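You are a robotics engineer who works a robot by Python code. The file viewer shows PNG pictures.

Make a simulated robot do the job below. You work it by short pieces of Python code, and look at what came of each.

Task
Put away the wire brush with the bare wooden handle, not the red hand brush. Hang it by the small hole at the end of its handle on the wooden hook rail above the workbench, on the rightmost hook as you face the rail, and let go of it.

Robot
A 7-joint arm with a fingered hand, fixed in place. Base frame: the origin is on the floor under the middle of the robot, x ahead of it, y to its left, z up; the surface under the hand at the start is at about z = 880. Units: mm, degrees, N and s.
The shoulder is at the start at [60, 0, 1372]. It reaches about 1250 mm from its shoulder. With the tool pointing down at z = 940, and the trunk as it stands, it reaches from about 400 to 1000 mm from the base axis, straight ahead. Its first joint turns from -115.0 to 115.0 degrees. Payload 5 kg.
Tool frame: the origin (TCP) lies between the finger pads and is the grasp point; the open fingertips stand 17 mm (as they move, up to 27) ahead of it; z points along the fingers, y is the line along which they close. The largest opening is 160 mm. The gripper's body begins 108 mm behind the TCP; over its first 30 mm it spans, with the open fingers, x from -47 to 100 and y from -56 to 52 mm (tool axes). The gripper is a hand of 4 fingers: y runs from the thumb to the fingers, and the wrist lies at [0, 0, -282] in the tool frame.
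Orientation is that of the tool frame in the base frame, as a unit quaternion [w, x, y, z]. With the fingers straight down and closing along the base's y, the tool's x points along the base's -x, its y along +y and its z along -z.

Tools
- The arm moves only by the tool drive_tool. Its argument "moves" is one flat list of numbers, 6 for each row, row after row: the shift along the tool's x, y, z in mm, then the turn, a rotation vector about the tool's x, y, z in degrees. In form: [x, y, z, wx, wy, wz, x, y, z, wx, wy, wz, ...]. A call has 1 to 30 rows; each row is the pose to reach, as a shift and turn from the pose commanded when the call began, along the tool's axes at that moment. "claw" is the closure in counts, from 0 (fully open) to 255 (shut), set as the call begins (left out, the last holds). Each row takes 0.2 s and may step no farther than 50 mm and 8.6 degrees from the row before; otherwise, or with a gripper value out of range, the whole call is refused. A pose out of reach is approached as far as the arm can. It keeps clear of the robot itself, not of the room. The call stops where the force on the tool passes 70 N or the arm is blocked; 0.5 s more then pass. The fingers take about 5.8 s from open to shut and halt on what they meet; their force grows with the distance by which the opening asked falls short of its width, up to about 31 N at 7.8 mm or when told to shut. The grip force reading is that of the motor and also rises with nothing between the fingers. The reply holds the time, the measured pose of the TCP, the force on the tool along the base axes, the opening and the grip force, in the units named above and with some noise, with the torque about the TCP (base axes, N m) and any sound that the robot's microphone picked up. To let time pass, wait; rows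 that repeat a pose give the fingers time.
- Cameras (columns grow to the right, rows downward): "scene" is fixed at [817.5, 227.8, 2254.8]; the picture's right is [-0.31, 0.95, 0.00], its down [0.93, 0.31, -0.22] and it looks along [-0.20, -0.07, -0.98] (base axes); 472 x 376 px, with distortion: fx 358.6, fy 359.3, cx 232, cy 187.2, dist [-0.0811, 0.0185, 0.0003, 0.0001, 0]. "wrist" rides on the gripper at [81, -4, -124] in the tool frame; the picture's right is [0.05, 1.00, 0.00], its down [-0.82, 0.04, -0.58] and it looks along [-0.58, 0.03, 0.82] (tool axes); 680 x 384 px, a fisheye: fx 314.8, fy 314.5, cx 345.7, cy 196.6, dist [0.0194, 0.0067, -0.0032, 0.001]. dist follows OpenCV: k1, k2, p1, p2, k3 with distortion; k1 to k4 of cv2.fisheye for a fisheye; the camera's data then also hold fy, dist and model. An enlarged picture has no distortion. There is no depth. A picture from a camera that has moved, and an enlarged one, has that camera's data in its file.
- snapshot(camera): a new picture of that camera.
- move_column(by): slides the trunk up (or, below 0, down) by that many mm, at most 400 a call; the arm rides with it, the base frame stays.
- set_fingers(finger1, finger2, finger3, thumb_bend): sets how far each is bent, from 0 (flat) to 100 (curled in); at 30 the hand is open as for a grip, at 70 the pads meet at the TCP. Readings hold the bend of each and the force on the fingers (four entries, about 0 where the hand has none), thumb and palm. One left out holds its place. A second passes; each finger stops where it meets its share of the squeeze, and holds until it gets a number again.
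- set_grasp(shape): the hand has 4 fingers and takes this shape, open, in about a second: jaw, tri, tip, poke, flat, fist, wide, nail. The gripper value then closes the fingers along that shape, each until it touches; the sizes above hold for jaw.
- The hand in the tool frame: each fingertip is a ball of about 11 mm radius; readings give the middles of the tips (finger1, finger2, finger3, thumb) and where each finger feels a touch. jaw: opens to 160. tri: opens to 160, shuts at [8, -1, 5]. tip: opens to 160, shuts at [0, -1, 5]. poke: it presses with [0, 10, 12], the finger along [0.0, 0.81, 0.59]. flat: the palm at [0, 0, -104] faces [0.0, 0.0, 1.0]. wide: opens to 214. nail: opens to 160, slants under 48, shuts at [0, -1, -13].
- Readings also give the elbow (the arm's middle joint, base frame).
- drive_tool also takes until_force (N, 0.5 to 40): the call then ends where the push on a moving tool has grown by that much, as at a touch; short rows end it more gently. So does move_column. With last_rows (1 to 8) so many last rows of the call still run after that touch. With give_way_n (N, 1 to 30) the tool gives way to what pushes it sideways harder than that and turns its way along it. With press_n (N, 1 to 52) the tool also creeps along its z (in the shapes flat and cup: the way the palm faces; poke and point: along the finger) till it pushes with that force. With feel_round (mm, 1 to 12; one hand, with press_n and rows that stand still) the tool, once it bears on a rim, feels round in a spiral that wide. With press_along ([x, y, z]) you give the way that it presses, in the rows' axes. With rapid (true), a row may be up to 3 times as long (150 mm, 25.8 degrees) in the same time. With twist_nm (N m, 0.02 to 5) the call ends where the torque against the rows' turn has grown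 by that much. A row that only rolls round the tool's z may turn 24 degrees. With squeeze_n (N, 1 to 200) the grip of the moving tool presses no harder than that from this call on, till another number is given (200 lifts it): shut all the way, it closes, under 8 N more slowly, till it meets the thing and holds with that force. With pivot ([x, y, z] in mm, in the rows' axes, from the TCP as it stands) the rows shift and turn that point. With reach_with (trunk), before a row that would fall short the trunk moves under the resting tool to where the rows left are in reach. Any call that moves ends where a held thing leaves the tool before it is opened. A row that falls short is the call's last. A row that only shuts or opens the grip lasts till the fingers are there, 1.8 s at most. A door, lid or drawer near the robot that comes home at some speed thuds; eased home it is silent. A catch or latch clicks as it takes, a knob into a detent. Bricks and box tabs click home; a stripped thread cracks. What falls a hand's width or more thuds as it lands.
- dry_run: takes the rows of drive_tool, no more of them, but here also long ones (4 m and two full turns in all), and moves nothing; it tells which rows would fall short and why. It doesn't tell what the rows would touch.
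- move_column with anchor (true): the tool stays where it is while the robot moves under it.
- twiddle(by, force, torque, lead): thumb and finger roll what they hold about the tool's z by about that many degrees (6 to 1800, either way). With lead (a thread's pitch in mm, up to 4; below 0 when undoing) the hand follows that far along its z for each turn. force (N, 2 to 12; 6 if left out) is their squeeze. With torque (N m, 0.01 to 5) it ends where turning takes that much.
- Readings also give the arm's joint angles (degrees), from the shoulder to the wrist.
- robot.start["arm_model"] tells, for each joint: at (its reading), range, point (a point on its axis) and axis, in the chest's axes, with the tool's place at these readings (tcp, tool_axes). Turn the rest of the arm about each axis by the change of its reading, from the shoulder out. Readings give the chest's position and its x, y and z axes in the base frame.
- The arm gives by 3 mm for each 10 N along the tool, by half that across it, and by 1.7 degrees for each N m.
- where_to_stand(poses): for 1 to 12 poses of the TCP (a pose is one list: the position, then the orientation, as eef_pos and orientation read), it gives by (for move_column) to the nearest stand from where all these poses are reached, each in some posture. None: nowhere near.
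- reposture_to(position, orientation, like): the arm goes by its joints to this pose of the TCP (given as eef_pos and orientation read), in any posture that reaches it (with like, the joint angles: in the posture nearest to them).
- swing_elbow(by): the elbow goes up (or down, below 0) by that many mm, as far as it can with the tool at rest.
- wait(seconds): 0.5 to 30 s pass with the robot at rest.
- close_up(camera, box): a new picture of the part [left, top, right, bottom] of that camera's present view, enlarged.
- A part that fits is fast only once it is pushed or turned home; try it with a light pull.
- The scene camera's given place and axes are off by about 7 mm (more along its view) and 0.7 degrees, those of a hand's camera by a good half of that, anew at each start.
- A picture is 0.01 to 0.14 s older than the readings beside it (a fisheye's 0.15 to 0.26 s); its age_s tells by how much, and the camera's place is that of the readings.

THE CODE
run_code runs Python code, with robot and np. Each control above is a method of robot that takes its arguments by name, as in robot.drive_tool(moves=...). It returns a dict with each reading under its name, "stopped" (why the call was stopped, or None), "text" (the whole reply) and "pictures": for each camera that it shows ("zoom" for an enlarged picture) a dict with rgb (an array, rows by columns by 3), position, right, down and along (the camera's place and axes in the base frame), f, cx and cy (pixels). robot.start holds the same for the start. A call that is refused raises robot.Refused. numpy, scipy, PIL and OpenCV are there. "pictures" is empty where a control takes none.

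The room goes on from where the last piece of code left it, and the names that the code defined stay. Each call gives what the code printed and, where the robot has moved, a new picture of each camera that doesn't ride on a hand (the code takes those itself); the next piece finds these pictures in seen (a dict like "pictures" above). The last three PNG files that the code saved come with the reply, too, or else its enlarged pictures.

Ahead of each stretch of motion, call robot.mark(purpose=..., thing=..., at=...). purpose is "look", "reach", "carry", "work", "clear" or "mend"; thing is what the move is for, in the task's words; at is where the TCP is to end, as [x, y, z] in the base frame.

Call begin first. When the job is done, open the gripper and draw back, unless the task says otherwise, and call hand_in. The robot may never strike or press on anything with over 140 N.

Request:
begin()

```text
The code runs in /workdir/runs/start0.
t: 0.0
eef_pos: [425.3, 476.2, 1460.7]
orientation: [0.0, 0.001, 1.0, 0.001]
ft_force: [-0.4, -0.4, -0.1]
wrist_torque: [0.0, 0.02, 0.01]
grip_width: 160.1
grip_force: 0.0
shape: jaw
bend: [30.0, 30.0, 30.0, 30.0]
finger forces: [0.1, 0.0, 0.0, 0.0, 0.0, 0.0]
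fingertips: [[29.8, 89.6, 7.5], [0.1, 90.0, 6.8], [-30.4, 89.4, 7.2], [-0.1, -92.0, 4.2]]
joint angles: [-39.3, 12.9, 15.7, 96.3, -3.7, 71.3, -34.1]
elbow: [170.8, 107.1, 1848.9]
trunk travel left (down, up): [-727.0, 263.0]
chest position: [-0.1, 1.2, 1371.2]
chest axes: [[1.0, -0.0002, 0.0], [0.0002, 1.0, -0.0002], [0.0, 0.0002, 1.0]]
at 0 s; pictures: scene
```

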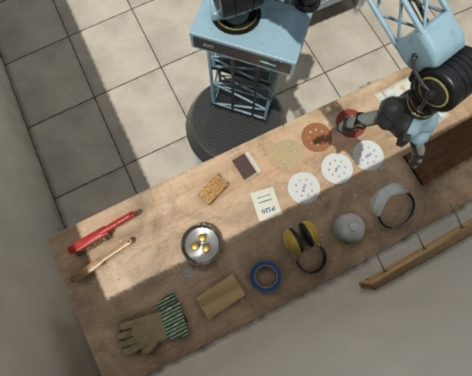

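```python
import numpy as np, cv2
from PIL import Image
s=robot.start
print({k:v for k,v in s.items() if k not in('pictures',)})
for k,v in s['pictures'].items():
    print(k,{a:b for a,b in v.items() if a!='rgb'})
r=robot.close_up(camera='scene',box=[50,190,170,300])
z1=r['pictures']['zoom']; print(r['text']); print({a:b for a,b in z1.items() if a!='rgb'}, z1['rgb'].shape)
Image.fromarray(z1['rgb']).save('z1.png')
r=robot.close_up(camera='scene',box=[342,190,472,310])
z2=r['pictures']['zoom']
Image.fromarray(z2['rgb']).save('z2.png')
r=robot.snapshot(camera='wrist')
w0=r['pictures']['wrist'];print({a:b for a,b in w0.items() if a!='rgb'})
Image.fromarray(w0['rgb']).save('w0.png')
```

```text
{'stopped': None, 'text': 't: 0.0\neef_pos: [425.3, 476.2, 1460.7]\norientation: [0.0, 0.001, 1.0, 0.001]\nft_force: [-0.4, -0.4, -0.1]\nwrist_torque: [0.0, 0.02, 0.01]\ngrip_width: 160.1\ngrip_force: 0.0\nshape: jaw\nbend: [30.0, 30.0, 30.0, 30.0]\nfinger forces: [0.1, 0.0, 0.0, 0.0, 0.0, 0.0]\nfingertips: [[29.8, 89.6, 7.5], [0.1, 90.0, 6.8], [-30.4, 89.4, 7.2], [-0.1, -92.0, 4.2]]\njoint angles: [-39.3, 12.9, 15.7, 96.3, -3.7, 71.3, -34.1]\nelbow: [170.8, 107.1, 1848.9]\ntrunk travel left (down, up): [-727.0, 263.0]\nchest position: [-0.1, 1.2, 1371.2]\nchest axes: [[1.0, -0.0002, 0.0], [0.0002, 1.0, -0.0002], [0.0, 0.0002, 1.0]]', 't': 0.0, 'eef_pos': [425.3, 476.2, 1460.7], 'orientation': [0.0, 0.001, 1.0, 0.001], 'ft_force': [-0.4, -0.4, -0.1], 'wrist_torque': [0.0, 0.02, 0.01], 'grip_width': 160.1, 'grip_force': 0.0, 'shape': 'jaw', 'bend': [30.0, 30.0, 30.0, 30.0], 'finger forces': [0.1, 0.0, 0.0, 0.0, 0.0, 0.0], 'fingertips': [[29.8, 89.6, 7.5], [0.1, 90.0, 6.8], [-30.4, 89.4, 7.2], [-0.1, -92.0, 4.2]], 'joint angles': [-39.3, 12.9, 15.7, 96.3, -3.7, 71.3, -34.1], 'elbow':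 [170.8, 107.1, 1848.9], 'trunk travel left (down, up)': [-727.0, 263.0], 'chest position': [-0.1, 1.2, 1371.2], 'chest axes': [[1.0, -0.0002, 0.0], [0.0002, 1.0, -0.0002], [0.0, 0.0002, 1.0]], 'arm_model': {'at': [-39.34, 12.89, 15.71, 96.29, -3.66, 71.32, -34.14], 'range': [[-112.0, 112.0], [-18.0, 155.0], [-147.0, 147.0], [2.0, 147.0], [-164.0, 164.0], [-115.0, 115.0], [-172.0, 172.0]], 'point': [[60.0, -0.3, -99.9], [60.0, -0.3, 0.1], [85.8, 20.8, 146.1], [170.0, 104.9, 477.5], [258.4, 230.4, 471.1], [425.1, 476.0, 370.8], [425.1, 476.0, 300.8]], 'axis': [[0.0, 0.0002, -1.0], [-0.6339, 0.7734, 0.0002], [0.1725, 0.1412, 0.9748], [-0.8144, 0.5772, 0.0605], [0.5318, 0.784, -0.3201], [-0.8275, 0.5614, 0.0001], [0.0001, 0.0002, -1.0]], 'slides': [False, False, False, False, False, False, False], 'tcp': [425.1, 476.1, 89.1], 'tool_axes': [[-1.0, 0.0002, -0.0001], [0.0002, 1.0, 0.0002], [0.0001, 0.0002, -1.0]]}}
scene {'position': array([ 817.5,  227.8, 2254.8]), 'right': array([-0.3124,  0.9499,  0.    ]), 'down': array([ 0.9276,  0.3051, -0.2154]), 'along': array([-0.2046, -0.0673, -0.9765]), 'f': 358.6, 'cx': 232.0, 'cy': 187.2, 'fy': 359.3, 'dist': array([-0.0811,  0.0185,  0.0003,  0.0001,  0.    ]), 'model': 'radial', 'age_s': 0.127}
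wrist {'position': array([ 344.6,  471.8, 1584.7]), 'right': array([-5.290e-02,  9.986e-01, -3.000e-04]), 'down': array([0.8157, 0.0434, 0.5769]), 'along': array([ 0.576 ,  0.0302, -0.8169]), 'f': 314.8, 'cx': 345.7, 'cy': 196.6, 'fy': 314.5, 'dist': array([ 0.0194,  0.0067, -0.0032,  0.001 ]), 'model': 'fisheye', 'age_s': 0.229}
3.33 times; it has an f, cx and cy of its own
{'position': array([ 817.5,  227.8, 2254.8]), 'right': array([-0.3124,  0.9499,  0.    ]), 'down': array([ 0.9276,  0.3051, -0.2154]), 'along': array([-0.2046, -0.0673, -0.9765]), 'f': 1194.0, 'cx': 651.1, 'cy': -9.3, 'age_s': 0.127} (376, 472, 3)
{'position': array([ 344.6,  471.8, 1584.7]), 'right': array([-5.290e-02,  9.986e-01, -3.000e-04]), 'down': array([0.8157, 0.0434, 0.5769]), 'along': array([ 0.576 ,  0.0302, -0.8169]), 'f': 314.8, 'cx': 345.7, 'cy': 196.6, 'fy': 314.5, 'dist': array([ 0.0194,  0.0067, -0.0032,  0.001 ]), 'model': 'fisheye', 'age_s': 0.229}
at 0 s; pictures: z1.png, z2.png, w0.png
```

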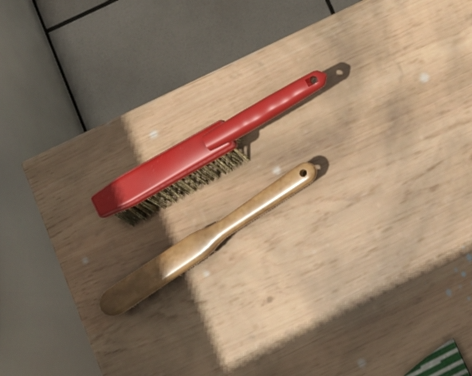

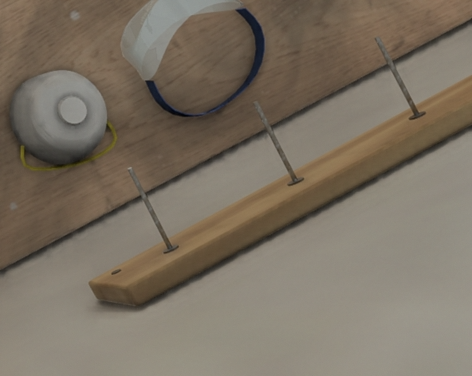

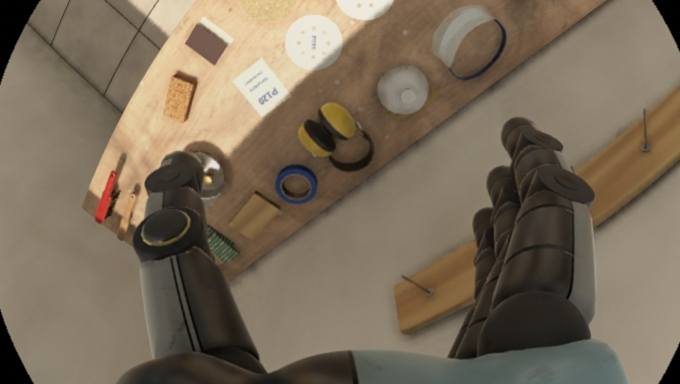

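```python
from scipy.spatial.transform import Rotation as Rot
def ray(p,u,v):
    fx=p['f'];fy=p.get('fy',fx)
    K=np.array([[fx,0,p['cx']],[0,fy,p['cy']],[0,0,1.]])
    pt=np.array([[[u,v]]],float)
    m=p.get('model')
    if m=='fisheye': x,y=cv2.fisheye.undistortPoints(pt,K,np.array(p['dist'],float))[0,0]
    elif m=='radial': x,y=cv2.undistortPoints(pt,K,np.array(p['dist'],float))[0,0]
    else: x,y=(u-p['cx'])/fx,(v-p['cy'])/fy
    d=x*np.array(p['right'])+y*np.array(p['down'])+np.array(p['along'])
    return np.array(p['position'],float),d/np.linalg.norm(d)
def onz(p,u,v,z):
    o,d=ray(p,u,v); return o+d*(z-o[2])/d[2]
def proj(p,P):
    P=np.atleast_2d(np.array(P,float))-np.array(p['position'])
    c=np.stack([P@np.array(p['right']),P@np.array(p['down']),P@np.array(p['along'])],1)
    fx=p['f'];fy=p.get('fy',fx)
    K=np.array([[fx,0,p['cx']],[0,fy,p['cy']],[0,0,1.]])
    m=p.get('model')
    if m=='fisheye': q=cv2.fisheye.projectPoints(c[None],np.zeros(3),np.zeros(3),K,np.array(p['dist'],float))[0][0]
    elif m=='radial': q=cv2.projectPoints(c,np.zeros(3),np.zeros(3),K,np.array(p['dist'],float))[0][:,0]
    else: q=np.stack([fx*c[:,0]/c[:,2]+p['cx'],fy*c[:,1]/c[:,2]+p['cy']],1)
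    return q
def tri(rays):
    A=np.zeros((3,3));b=np.zeros(3)
    for o,d in rays:
        M=np.eye(3)-np.outer(d,d);A+=M;b+=M@o
    P=np.linalg.solve(A,b)
    return P,[round(float(np.linalg.norm(np.cross(P-o,d))),2) for o,d in rays]
def zoom(cam,box,name=None,up=1):
    p=robot.close_up(camera=cam,box=[int(round(b)) for b in box])['pictures']['zoom']
    if name:
        im=Image.fromarray(p['rgb'])
        if up!=1: im=im.resize((im.width*up,im.height*up),Image.BICUBIC)
        im.save(name)
    return p
np.set_printoptions(precision=2,suppress=True)
sc0=s['pictures']['scene']
zb=zoom('scene',[66,226,144,288],'a.png',2)
zh=zoom('scene',[350,240,428,302],'b.png',2)
zw=zoom('wrist',[370,260,483,324],'c.png',2)
for z in (zb,zh,zw): print(z['rgb'].shape,z['f'],z['cx'],z['cy'],z['along'])
for uv in [(47,232),(410,70),(100,376),(160,372),(472,190)]: print(uv,onz(sc0,*uv,880))
```

```text
(376, 472, 3) 2079.9 985.5 -223.5 [-0.2  -0.07 -0.98]
(376, 472, 3) 2038.8 -678.1 -299.4 [-0.2  -0.07 -0.98]
(680, 680, 3) 1645.5 -128.8 -204.1 [ 0.58  0.03 -0.82]
(47, 232) [ 924.96 -497.54  880.  ]
(410, 70) [-209.44  707.12  880.  ]
(100, 376) [1342.44 -102.82  880.  ]
(160, 372) [1256.8    99.17  880.  ]
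(472, 190) [ 235.93 1062.01  880.  ]
at 0 s; pictures: a.png, b.png, c.png
```

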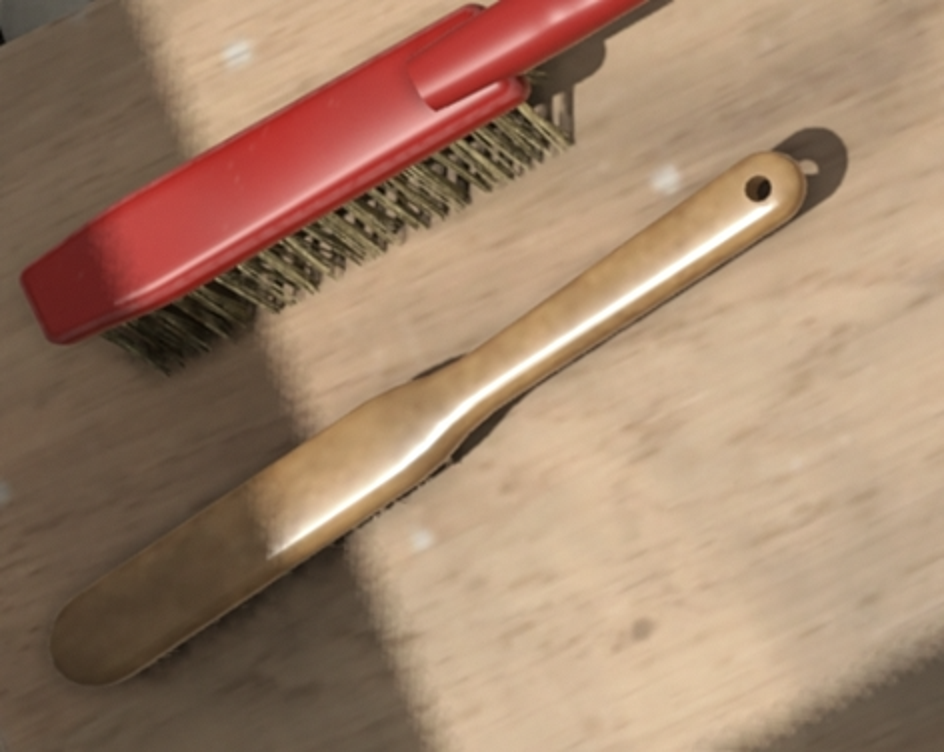

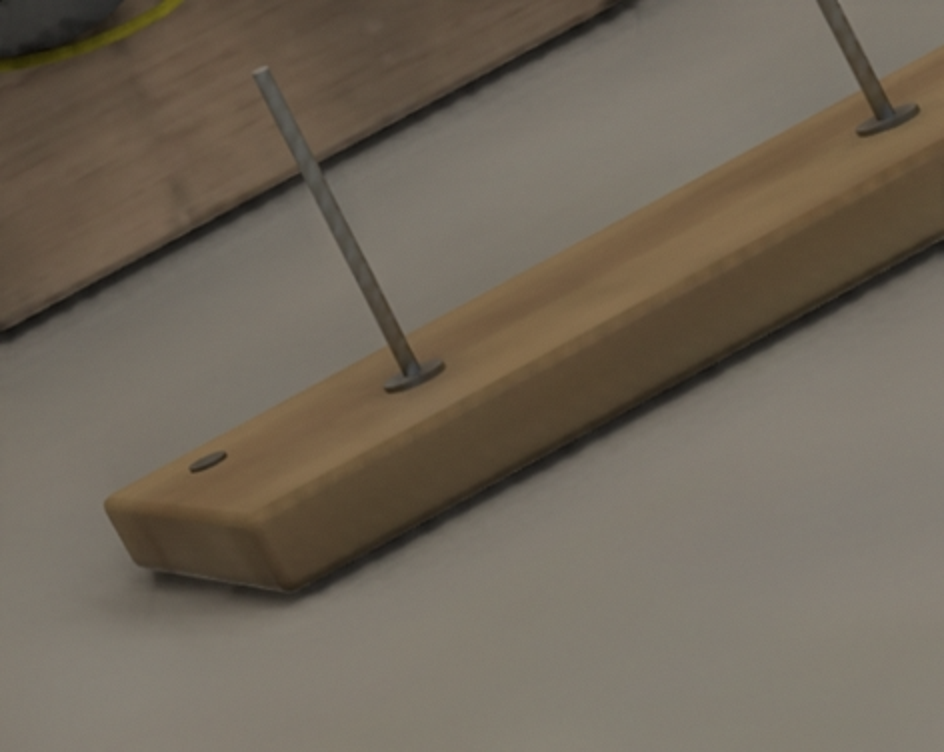

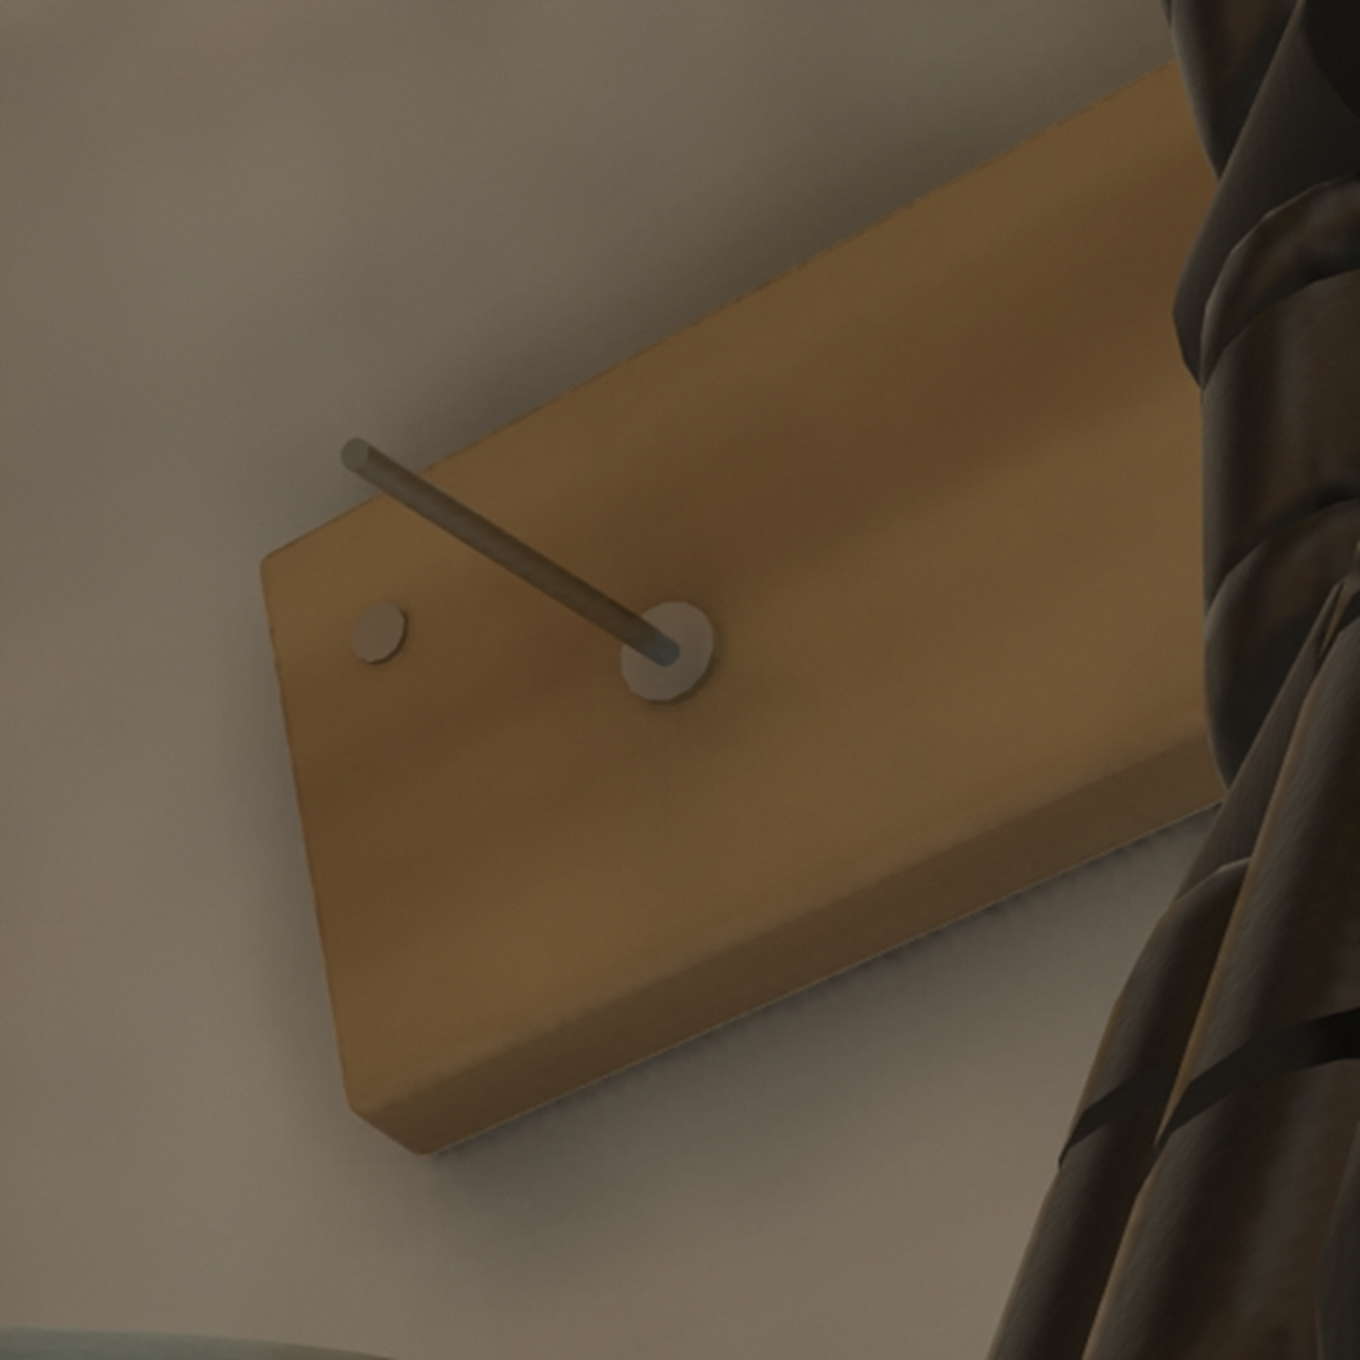

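```python
def h(u,v,k=2): return ((u+0.5)/k-0.5,(v+0.5)/k-0.5)
pairs={'tip':((261,71),(355,456)),'base':((413,373),(667,655)),'screw':((208,461),(379,632)),'cornBot':((105,503),(263,562)),'cornTop':((254,522),(353,1108)),'cornTopWall':((291,591),(424,1155))}
for k,(a,b) in pairs.items():
    print(k,*tri([ray(zh,*h(*a)),ray(zw,*h(*b))]))
for z in (880,900,915):
    print(z,'hole',onz(zb,*h(758,188),z),'end',onz(zb,*h(797,165),z),'tip',onz(zb,*h(58,668),z),'neck',onz(zb,*h(490,375),z))
zwb=zoom('wrist',[80,160,160,250],'a.png',1)
zw2=zoom('wrist',[590,80,680,180],'b.png',1)
zs=zoom('scene',[330,0,472,200],'c.png',2)
```

```text
tip [ 654.63  561.07 1319.85] [1.12, 1.12]
base [ 707.5   613.79 1306.81] [0.93, 0.93]
screw [ 738.74  584.09 1280.52] [1.18, 1.18]
cornBot [ 753.85  572.18 1256.53] [1.42, 1.42]
cornTop [ 753.26  572.86 1345.14] [1.11, 1.11]
cornTopWall [ 764.69  584.12 1344.72] [1.33, 1.33]
880 hole [ 855.67 -177.91  880.  ] end [ 844.72 -168.55  880.  ] tip [1066.92 -333.85  880.  ] neck [ 938.72 -238.12  880.  ]
900 hole [ 855.11 -172.01  900.  ] end [ 844.33 -162.78  900.  ] tip [1063.29 -325.68  900.  ] neck [ 936.95 -231.34  900.  ]
915 hole [ 854.7  -167.58  915.  ] end [ 844.03 -158.46  915.  ] tip [1060.57 -319.55  915.  ] neck [ 935.63 -226.26  915.  ]
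at 0 s; pictures: a.png, b.png, c.png
```

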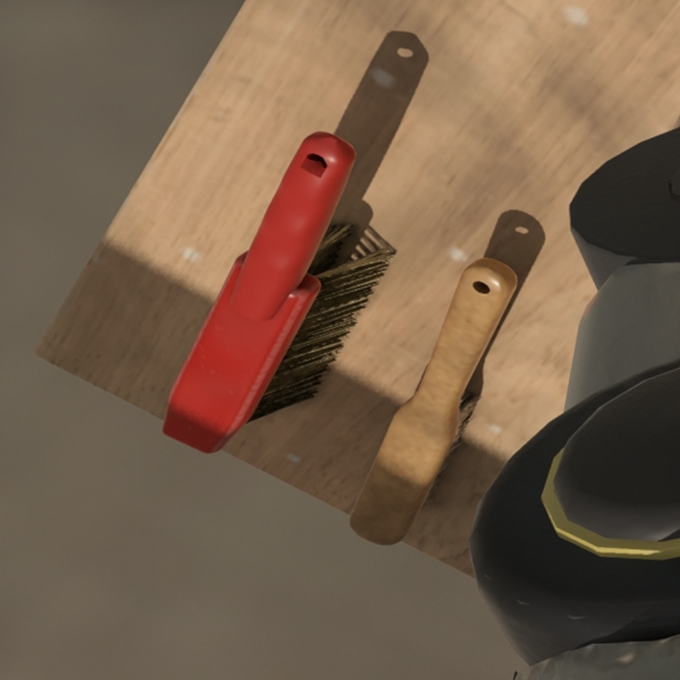

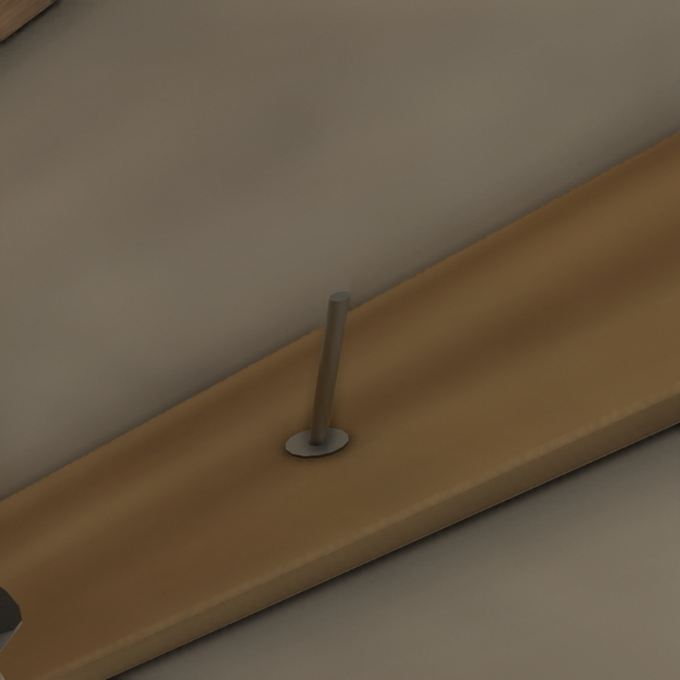

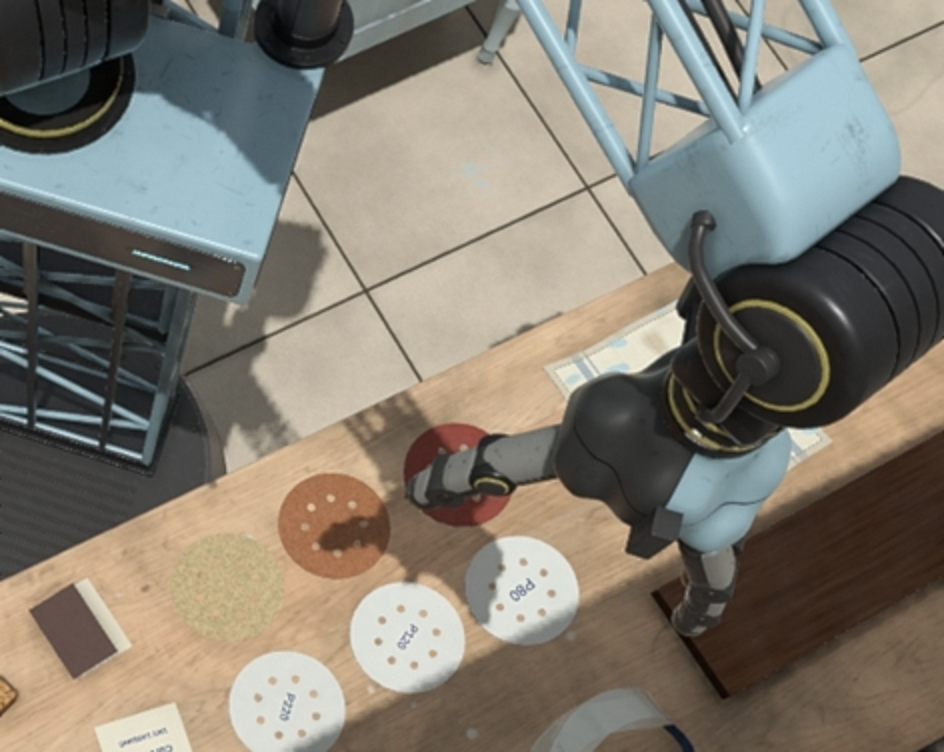

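```python
print('hole',*tri([ray(zb,*h(758,188)),ray(zwb,481,287)]))
print('spot',*tri([ray(zb,*h(666,179)),ray(zwb,457,254)]))
print('spot2',*tri([ray(zb,*h(236,53)),ray(zwb,190,254)]))
print('spot3',*tri([ray(zb,*h(421,540)),ray(zwb,496,429)]))
print('shadow hole',*tri([ray(zb,*h(806,168)),ray(zwb,521,230)]))
print('red hole',*tri([ray(z1,311,80),ray(zwb,315,164)]))
print('red corner',*tri([ray(zb,*h(524,85)),ray(zwb,316,280)]))
print('red tip corner',*tri([ray(zb,*h(55,340)),ray(zwb,212,450)]))
print('wood tip',*tri([ray(zb,*h(58,668)),ray(zwb,375,540)]))
def q2R(q): return Rot.from_quat([q[1],q[2],q[3],q[0]]).as_matrix()
def R2q(R):
    q=Rot.from_matrix(R).as_quat(); return [float(q[3]),float(q[0]),float(q[1]),float(q[2])]
def frame(x,z):
    z=np.array(z,float);z/=np.linalg.norm(z);x=np.array(x,float);x-=z*(x@z);x/=np.linalg.norm(x)
    return np.stack([x,np.cross(z,x),z],1)
def rows(P0,R0,poses):
    out=[]
    for P,R in poses:
        out+=list(R0.T@(np.array(P)-P0))+list(np.degrees(Rot.from_matrix(R0.T@R).as_rotvec()))
    return [float(v) for v in out]
cmdP=np.array(s['eef_pos']);cmdR=q2R(s['orientation'])
bx=np.array([-0.805,0.594,0]);hole=np.array([855,-168,915.])
Rg=frame(bx,[0,0,-1]);Pg=hole-70*bx
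hd=np.array([707.5-654.63,613.79-561.07,1306.81-1319.85]);hd/=np.linalg.norm(hd);print(hd,np.degrees(np.arcsin(hd[2])))
tip=np.array([654.63,561.07,1319.85])
Rh=frame([0,0,1],hd)
Ph=tip-70*Rh[:,0]
print(np.degrees(Rot.from_matrix(Rg.T@Rh).magnitude()))
seq=[(Pg+[0,0,110],Rg),(Pg,Rg),(Pg+[0,0,120],Rg),(Ph-80*hd,Rh),(Ph+45*hd,Rh),(Ph-100*hd,Rh)]
print(robot.dry_run(moves=rows(cmdP,cmdR,seq))['text'])
print(robot.where_to_stand(poses=[[float(v) for v in P]+R2q(R) for P,R in seq])['text'])
```

```text
hole [ 857.71 -167.12  905.03] [4.27, 4.27]
spot [ 865.57 -209.21  864.54] [4.18, 4.18]
spot2 [ 872.16 -360.    866.2 ] [4.72, 4.72]
spot3 [ 998.87 -240.76  863.57] [4.81, 4.81]
shadow hole [ 847.58 -166.87  863.77] [3.98, 3.98]
red hole [ 759.48 -185.9   940.31] [4.61, 4.61]
red corner [ 851.27 -247.69  912.86] [5.28, 5.28]
red tip corner [ 971.14 -354.4   921.37] [5.06, 5.06]
wood tip [1067.54 -323.11  895.  ] [5.57, 5.57]
[ 0.7   0.7  -0.17] -9.906803960661266
120.14544614637165
every row is in reach
fingertips at the last pose, as now bent (base frame): [[648.0, 428.0, 1297.0], [645.0, 424.0, 1267.0], [641.0, 421.0, 1238.0], [514.0, 551.0, 1267.0]]
by: 0.0
at 0 s; pictures: scene
```

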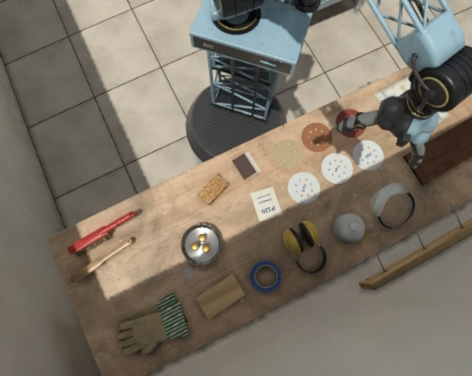

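```python
am=s['arm_model'];at=np.array(am['at']);PT=np.array(am['point']);AX=np.array(am['axis']);AX/=np.linalg.norm(AX,axis=1)[:,None];RNG=np.array(am['range'])
chest=np.array(s['chest position'])
def fk(q):
    R=np.eye(3);t=np.zeros(3);pts=[];axs=[]
    for i in range(7):
        p=R@PT[i]+t;a=R@AX[i];pts.append(p+chest);axs.append(a)
        Ri=Rot.from_rotvec(a*np.radians(q[i]-at[i])).as_matrix()
        R=Ri@R;t=Ri@(t-p)+p
    return R@np.array(am['tcp'])+t+chest,R@np.array(am['tool_axes']).T,np.array(pts),np.array(axs)
def ik(q,P,R,it=30):
    q=q.copy()
    for _ in range(it):
        p,r,pts,axs=fk(q)
        e=np.r_[(P-p)/300,Rot.from_matrix(R@r.T).as_rotvec()]
        if np.linalg.norm(e)<1e-4:break
        J=np.vstack([np.cross(axs,p-pts).T/300,axs.T])
        dq=np.degrees(J.T@np.linalg.solve(J@J.T+1e-4*np.eye(6),e))
        lim=((q+dq>RNG[:,1])|(q+dq<RNG[:,0]))
        if lim.any():
            J[:,lim]=0;dq=np.degrees(J.T@np.linalg.solve(J@J.T+1e-4*np.eye(6),e))
        q=np.clip(q+dq,RNG[:,0],RNG[:,1])
    return q,np.linalg.norm(e)
def slerp(R0,R1,t): return R0@Rot.from_rotvec(t*Rot.from_matrix(R0.T@R1).as_rotvec()).as_matrix()
q=at.copy();P0,R0=cmdP,cmdR
for P,R in seq:
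    for i in range(1,21):
        q,e=ik(q,P0+(P-P0)*i/20,slerp(R0,R,i/20))
        if i==20 or (np.linalg.norm(P-P0)>500 and i%4==0): print(i,q.round(0),round(e,4),'elbow',fk(q)[2][3].round(0),'wrist',fk(q)[2][5].round(0))
    P0,R0=P,R;print()
```

```text
4 [-28.  13.   9. 107.  -2.  60. -44.] 0.0 elbow [ 191.   79. 1848.] wrist [ 523.  339. 1655.]
8 [-17.  20.   3. 109.  -1.  51. -55.] 0.0 elbow [ 260.   66. 1826.] wrist [ 620.  201. 1568.]
12 [ -6.  32.  -1. 102.   1.  46. -63.] 0.0 elbow [ 359.   33. 1772.] wrist [ 717.   64. 1481.]
16 [  4.  47.  -3.  87.   3.  46. -68.] 0.0 elbow [ 453.  -27. 1680.] wrist [ 814.  -73. 1394.]
20 [ 12.  66.  -4.  59.   5.  55. -70.] 0.0001 elbow [ 523. -100. 1534.] wrist [ 911. -210. 1307.]

20 [ 12.  75.  -4.  54.   5.  51. -70.] 0.0001 elbow [ 542. -106. 1456.] wrist [ 911. -210. 1197.]

20 [ 12.  65.  -4.  59.   5.  56. -70.] 0.0001 elbow [ 521. -100. 1540.] wrist [ 911. -210. 1317.]

4 [ 14.  54.   4.  79.  19.  51. -61.] 0.0 elbow [ 478.  -97. 1630.] wrist [ 841. -154. 1349.]
8 [ 19.  46.  16.  98.  38.  41. -58.] 0.0 elbow [ 429. -112. 1691.] wrist [ 748.  -86. 1357.]
12 [ 31.  45.  40. 117.  71.  23. -73.] 0.0 elbow [ 397. -171. 1700.] wrist [ 637.    9. 1347.]
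16 [  24.   46.   47.  131.  144.   36. -122.] 0.0 elbow [ 418. -122. 1700.] wrist [ 515.  137. 1329.]
20 [ -98.  140. -113.  134.    1.  -75. -128.] 0.0 elbow [  54.  339. 1002.] wrist [ 394.  301. 1313.]

20 [ -91.  134. -116.  117.    1.  -65. -131.] 0.0001 elbow [  95.  372. 1036.] wrist [ 481.  388. 1292.]

20 [ -99.  140. -112.  137.    1.  -77. -127.] 0.0001 elbow [ 48. 334. 997.] wrist [ 380.  287. 1317.]
at 0 s; pictures: none, as the robot has not moved
```

```python
rng=np.random.default_rng(0)
def ikd(q,P,R,it=200,free=False):
    q=q.copy()
    for _ in range(it):
        p,r,pts,axs=fk(q)
        e=np.r_[(P-p)/300,Rot.from_matrix(R@r.T).as_rotvec()]
        if np.linalg.norm(e)<1e-4:break
        J=np.vstack([np.cross(axs,p-pts).T/300,axs.T])
        dq=np.degrees(J.T@np.linalg.solve(J@J.T+1e-3*np.eye(6),e));dq*=min(1,15/np.abs(dq).max())
        q=q+dq if free else np.clip(q+dq,RNG[:,0],RNG[:,1])
    return q,np.linalg.norm(e)
def selfmotion(q,P,R,n=60,step=6):
    out=[]
    for sg in (1,-1):
        qq=q.copy();prev=None;o=[]
        for i in range(n):
            p,r,pts,axs=fk(qq);J=np.vstack([np.cross(axs,p-pts).T/300,axs.T])
            v=np.linalg.svd(J)[2][-1]
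            if prev is None: v=v*np.sign(v[2])*sg
            elif v@prev<0:v=-v
            prev=v;qq,e=ikd(qq+v*step,P,R,free=True);o.append(qq)
        out=o[::-1]+[q] if sg==1 else out+o
    return out
for name,P,R,q0 in [('A',Ph,Rh,[-43,40,0,125,0,-65,180.]),('B',Ph,frame([0,0,-1],hd),[-43,40,0,125,0,-65,0.])]:
    q,e=ikd(np.array(q0),P,R,free=True);print(name,e)
    for qq in selfmotion(q,P,R,n=24,step=8)[::3]:
        print(((qq+180)%360-180).round(0),fk(qq)[2][3].round(0))
```

```text
A 6.533267879084732e-06
[ 16.  92.  82. 123.   2. -63.   1.] [ 552.  -92. 1349.]
[ 13.  78.  73. 123.   1. -62.  18.] [ 548.  -65. 1462.]
[  7.  65.  63. 123.   0. -62.  35.] [ 523.  -18. 1561.]
[ -1.  55.  50. 123.  -1. -62.  51.] [ 482.   42. 1638.]
[-12.  47.  36. 123.  -1. -62.  64.] [ 434.  106. 1688.]
[-25.  42.  21. 123.  -2. -63.  77.] [ 384.  166. 1716.]
[-38.  40.   5. 123.  -3. -63.  88.] [ 334.  223. 1727.]
[-52.  40. -12. 123.  -3. -64.  98.] [ 284.  277. 1724.]
[-66.  44. -28. 123.  -3. -64. 110.] [ 231.  332. 1707.]
[-78.  50. -43. 123.  -4. -65. 123.] [ 173.  387. 1669.]
[-88.  59. -56. 123.  -4. -66. 137.] [ 114.  440. 1607.]
[-95.  71. -67. 123.  -3. -67. 153.] [  61.  480. 1518.]
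[-99.  85. -77. 123.  -3. -67. 169.] [  23.  499. 1409.]
[-101.   99.  -86.  123.   -2.  -68. -174.] [   7.  493. 1291.]
[-101.  113.  -96.  123.   -1.  -68. -157.] [  16.  461. 1177.]
[ -98.  127. -106.  123.   -0.  -69. -141.] [  46.  407. 1079.]
[ -91.  139. -119.  123.    1.  -69. -126.] [  91.  343. 1007.]
B 6.529501728686474e-06
[  16.   92.   82.  123.    2.  -63. -179.] [ 552.  -92. 1349.]
[  13.   78.   73.  123.    1.  -62. -162.] [ 548.  -65. 1462.]
[   7.   65.   63.  123.    0.  -62. -145.] [ 523.  -18. 1561.]
[  -1.   55.   50.  123.   -1.  -62. -129.] [ 482.   42. 1638.]
[ -12.   47.   36.  123.   -1.  -62. -116.] [ 434.  106. 1688.]
[ -25.   42.   21.  123.   -2.  -63. -103.] [ 384.  166. 1716.]
[-38.  40.   5. 123.  -3. -63. -92.] [ 334.  223. 1727.]
[-52.  40. -12. 123.  -3. -64. -82.] [ 284.  277. 1724.]
[-66.  44. -28. 123.  -3. -64. -70.] [ 231.  332. 1707.]
[-78.  50. -43. 123.  -4. -65. -57.] [ 173.  387. 1669.]
[-88.  59. -56. 123.  -4. -66. -43.] [ 114.  440. 1607.]
[-95.  71. -67. 123.  -3. -67. -27.] [  61.  480. 1518.]
[-99.  85. -77. 123.  -3. -67. -11.] [  23.  499. 1409.]
[-101.   99.  -86.  123.   -2.  -68.    6.] [   7.  493. 1291.]
[-101.  113.  -96.  123.   -1.  -68.   23.] [  16.  461. 1177.]
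[ -98.  127. -106.  123.   -0.  -69.   39.] [  46.  407. 1079.]
[ -91.  139. -119.  123.    1.  -69.   54.] [  91.  343. 1007.]
at 0 s; pictures: none, as the robot has not moved
```

```python
def bez(pts,t):
    pts=[np.array(p,float) for p in pts]
    while len(pts)>1: pts=[a+(b-a)*t for a,b in zip(pts[:-1],pts[1:])]
    return pts[0]
def ease(n,a=0.25):
    t=np.linspace(0,1,2001);v=np.minimum(1,np.minimum(t,1-t)/a);v=np.sin(v*np.pi/2);c=np.cumsum(v);c/=c[-1]
    return np.interp(np.arange(1,n+1)/n,t,c)
def plan(fn,vmax=45,wmax=7.5,nmin=2):
    ts=np.linspace(0,1,201);ps=[fn(t) for t in ts]
    d=[0]+[max(np.linalg.norm(b[0]-a[0])/vmax,np.degrees(Rot.from_matrix(a[1].T@b[1]).magnitude())/wmax,1e-9) for a,b in zip(ps[:-1],ps[1:])]
    c=np.cumsum(d);n=nmin
    while np.diff(np.r_[0,ease(n)]).max()*c[-1]>1: n+=1
    return [fn(np.interp(e*c[-1],c,ts)) for e in ease(n)]
def show(r,keys=('t','eef_pos','orientation','ft_force','wrist_torque','grip_width','grip_force','finger forces','fingertips','joint angles')):
    print(r['text'])
def run(poses,**kw):
    global cmdP,cmdR,last
    r=robot.drive_tool(moves=rows(cmdP,cmdR,poses),**kw);last=r
    if r['stopped']: print('STOPPED',r['stopped']);cmdP=np.array(r['eef_pos']);cmdR=q2R(r['orientation'])
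    else: cmdP,cmdR=np.array(poses[-1][0],float),poses[-1][1]
    return r
def path(P,R,via=(),**kw):
    P0,R0=cmdP.copy(),cmdR.copy()
    return plan(lambda t:(bez([P0,*via,P],t),slerp(R0,R,t)),**kw)
Pg=np.array([911,-209.5,913]);Ppre=Pg+30*bx+[0,0,95]
ps=path(Ppre,Rg,via=[Ppre+[-110,130,220]],vmax=47);print(len(ps))
robot.mark(purpose='reach',thing='wire brush with the bare wooden handle',at=[float(v) for v in Ppre])
r=run(ps,claw=140);show(r)
w1=robot.snapshot(camera='wrist')['pictures']['wrist'];r1=r
Image.fromarray(w1['rgb']).resize((1360,768),Image.BICUBIC).save('a.png')
```

```text
25
t: 5.5
eef_pos: [887.6, -192.3, 1009.9]
orientation: [-0.002, 0.312, 0.95, -0.001]
ft_force: [0.3, 0.3, -1.1]
wrist_torque: [0.02, 0.02, 0.03]
grip_width: 71.8
grip_force: 0.1
shape: jaw
bend: [52.0, 52.0, 52.0, 52.0]
finger forces: [0.0, 0.1, 0.0, 0.0, 0.0, 0.1]
fingertips: [[30.3, 45.9, 5.8], [-0.4, 46.8, 6.2], [-29.9, 46.5, 6.5], [-0.1, -48.1, 3.6]]
joint angles: [10.1, 64.2, -5.5, 65.4, 6.2, 50.9, -70.2]
elbow: [520.7, -87.3, 1549.8]
joints allow a turn about the tool's z of: [270.0, -130.0]
trunk travel left (down, up): [-727.0, 263.0]
chest position: [0.1, -0.5, 1372.2]
chest axes: [[1.0, 0.0, -0.0001], [0.0, 1.0, 0.0003], [0.0001, -0.0003, 1.0]]
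at 6 s; pictures: scene, a.png
```

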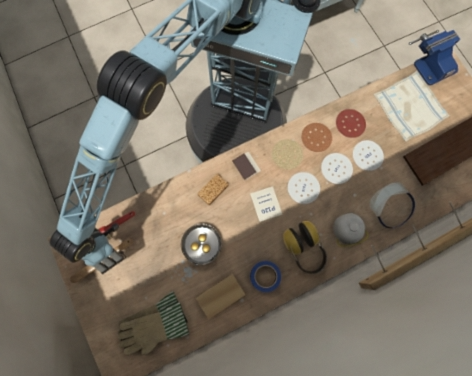

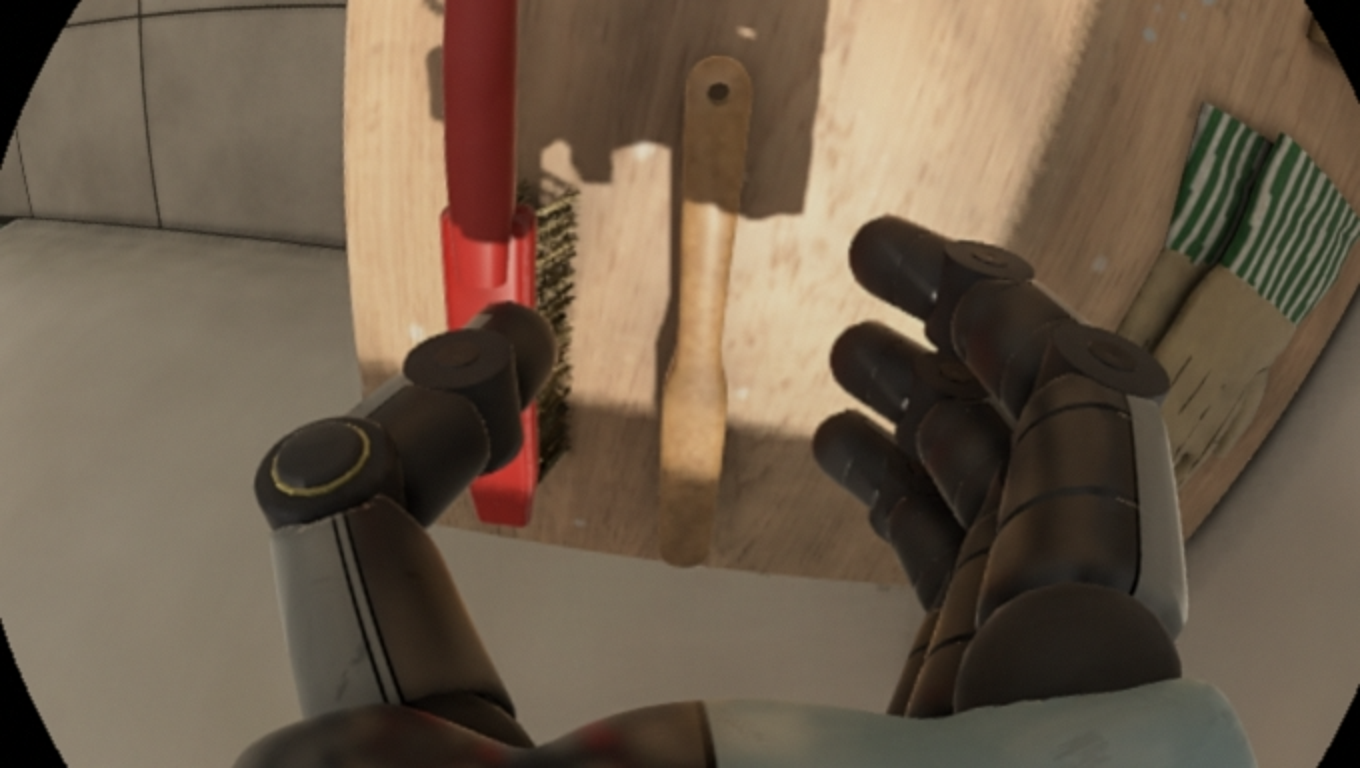

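```python
sc1=seen['scene']
z1a=zoom('wrist',[310,5,410,105],'a.png',1)
z1b=zoom('wrist',[195,10,475,290],'b.png',2)
z1c=zoom('wrist',[280,165,410,295],'c.png',1)
print(z1a['position'],w1['position'])
```

```text
[ 821.3 -147.9 1133.6] [ 821.3 -147.9 1133.6]
at 6 s; pictures: a.png, b.png, c.png
```

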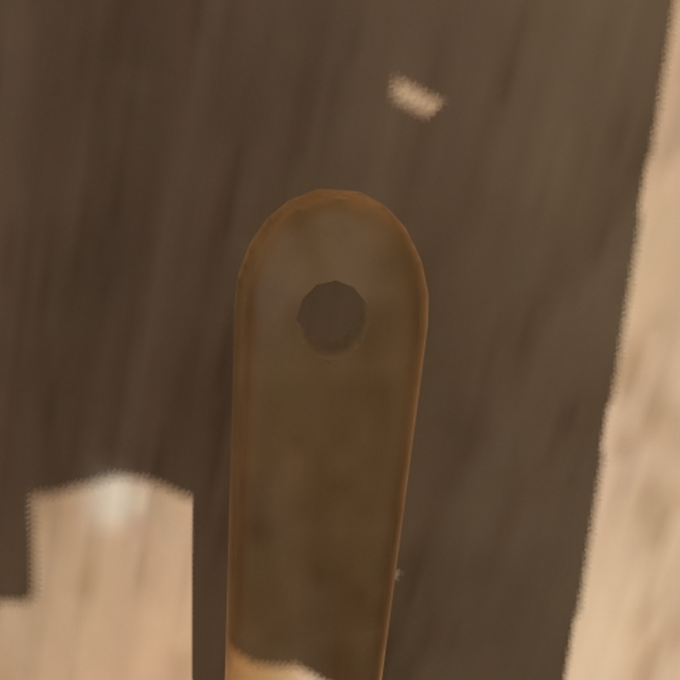

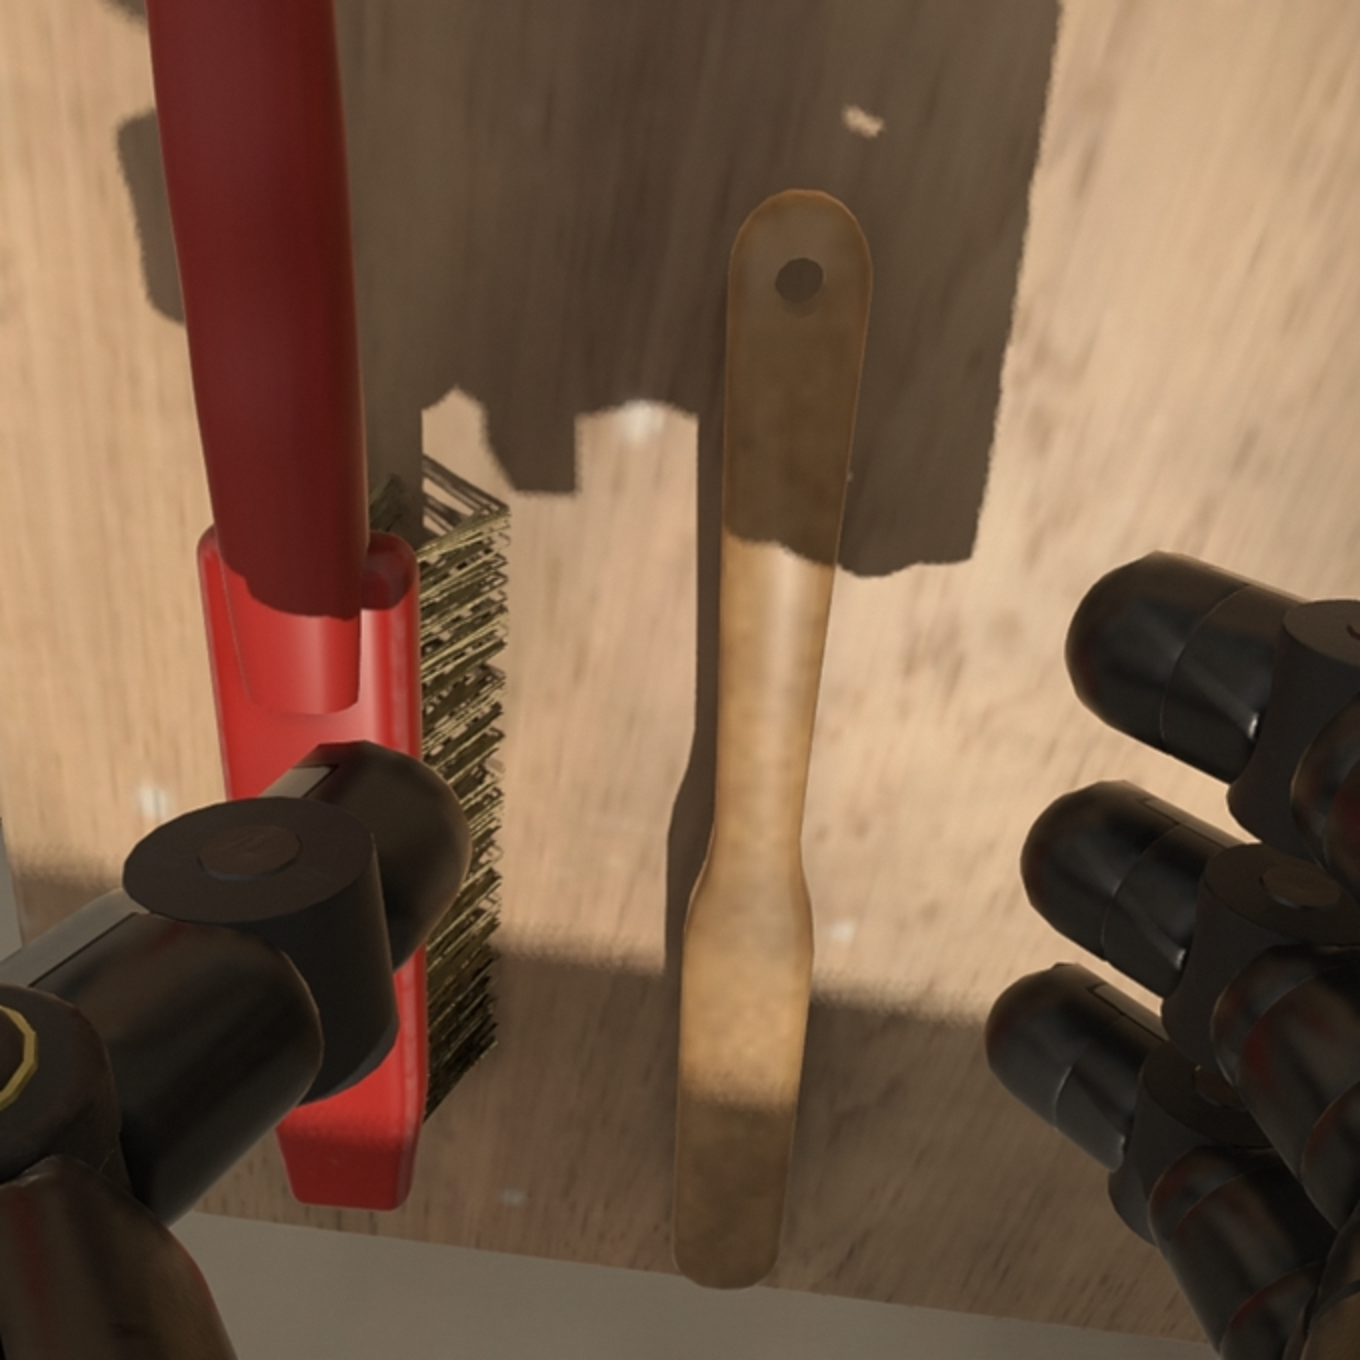

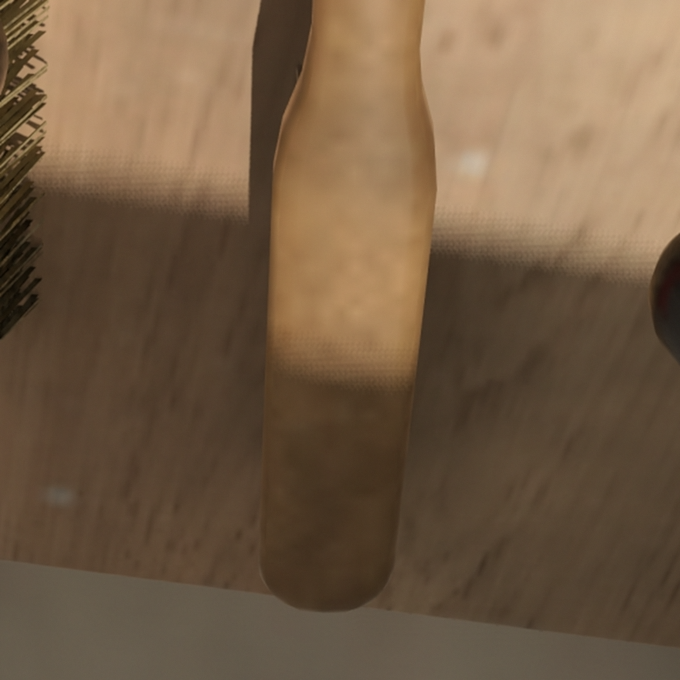

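```python
from scipy.optimize import least_squares
def camR(p):
    M=np.stack([p['right'],p['down'],p['along']],1);U,_,Vt=np.linalg.svd(M);return U@Vt
# camera in tool frame
Rs=np.array(am['tool_axes']).T;Rs=np.array(s['chest axes']).T@Rs
Rct=Rs.T@camR(w0);tct=Rs.T@(np.array(w0['position'])-np.array(s['eef_pos']));print(Rct.round(4).tolist(),tct)
Rt1=q2R(r1['orientation']);print(np.degrees(Rot.from_matrix(Rt1.T@camR(w1)@Rct.T).as_rotvec()),Rt1.T@(w1['position']-np.array(r1['eef_pos'])))
def toolpose(p):
    R=camR(p)@Rct.T;return np.array(p['position'])-R@tct,R
def circ(img,p,C,rad,k=1,col=(0,255,0)):
    d=C-np.array(p['position']);L=np.linalg.norm(d);d/=L;a=np.cross(d,[0.3,0.5,0.8]);a/=np.linalg.norm(a);b=np.cross(d,a)
    rr=rad*L/np.sqrt(L*L-rad*rad)
    for t in np.linspace(0,2*np.pi,60):
        u,v=proj(p,C+rr*(a*np.cos(t)+b*np.sin(t)))[0];cv2.circle(img,(int(round((u+.5)*k-.5)),int(round((v+.5)*k-.5))),1,col,-1)
im=cv2.resize(z1b['rgb'],None,fx=2,fy=2,interpolation=cv2.INTER_CUBIC)
P1,R1=toolpose(z1b)
for f in r1['fingertips']: circ(im,z1b,P1+R1@np.array(f),11,2)
Image.fromarray(im[450:1250]).save('a.png')
obs={'hole':[(zb,h(758,188)),(zwb,(481,287)),(z1a,(333,322))],
's1':[(zb,h(666,179)),(zwb,(457,254)),(z1a,(117,497))],
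's2':[(zb,h(236,53)),(zwb,(190,254)),(z1b,h(151,801))],
's3':[(zb,h(421,540)),(zwb,(496,429)),(z1c,(470,161))],
's4':[(zb,h(2,490)),(zwb,(292,458)),(z1c,(60,495))]}
for k,(a,b) in pairs.items(): obs[k]=[(zh,h(*a)),(zw,h(*b))]
for k in ['hole','s1','s2','s3','s4']:
    print(k,*tri([ray(p,*uv) for p,uv in obs[k][1:]]))
```

```text
[[0.0533, -0.8157, -0.5759], [0.9986, 0.0437, 0.0305], [0.0003, -0.5768, 0.8169]] [  80.69   -4.43 -124.01]
[ 0.01 -0.1   0.08] [  80.11   -3.94 -123.43]
hole [ 853.38 -157.06  912.17] [1.16, 1.16]
s1 [ 860.67 -197.49  873.37] [0.74, 0.74]
s2 [ 865.06 -340.82  879.01] [0.12, 0.12]
s3 [ 990.77 -227.93  871.86] [2.25, 2.25]
s4 [1010.28 -349.22  884.94] [1.58, 1.58]
at 6 s; pictures: a.png
```

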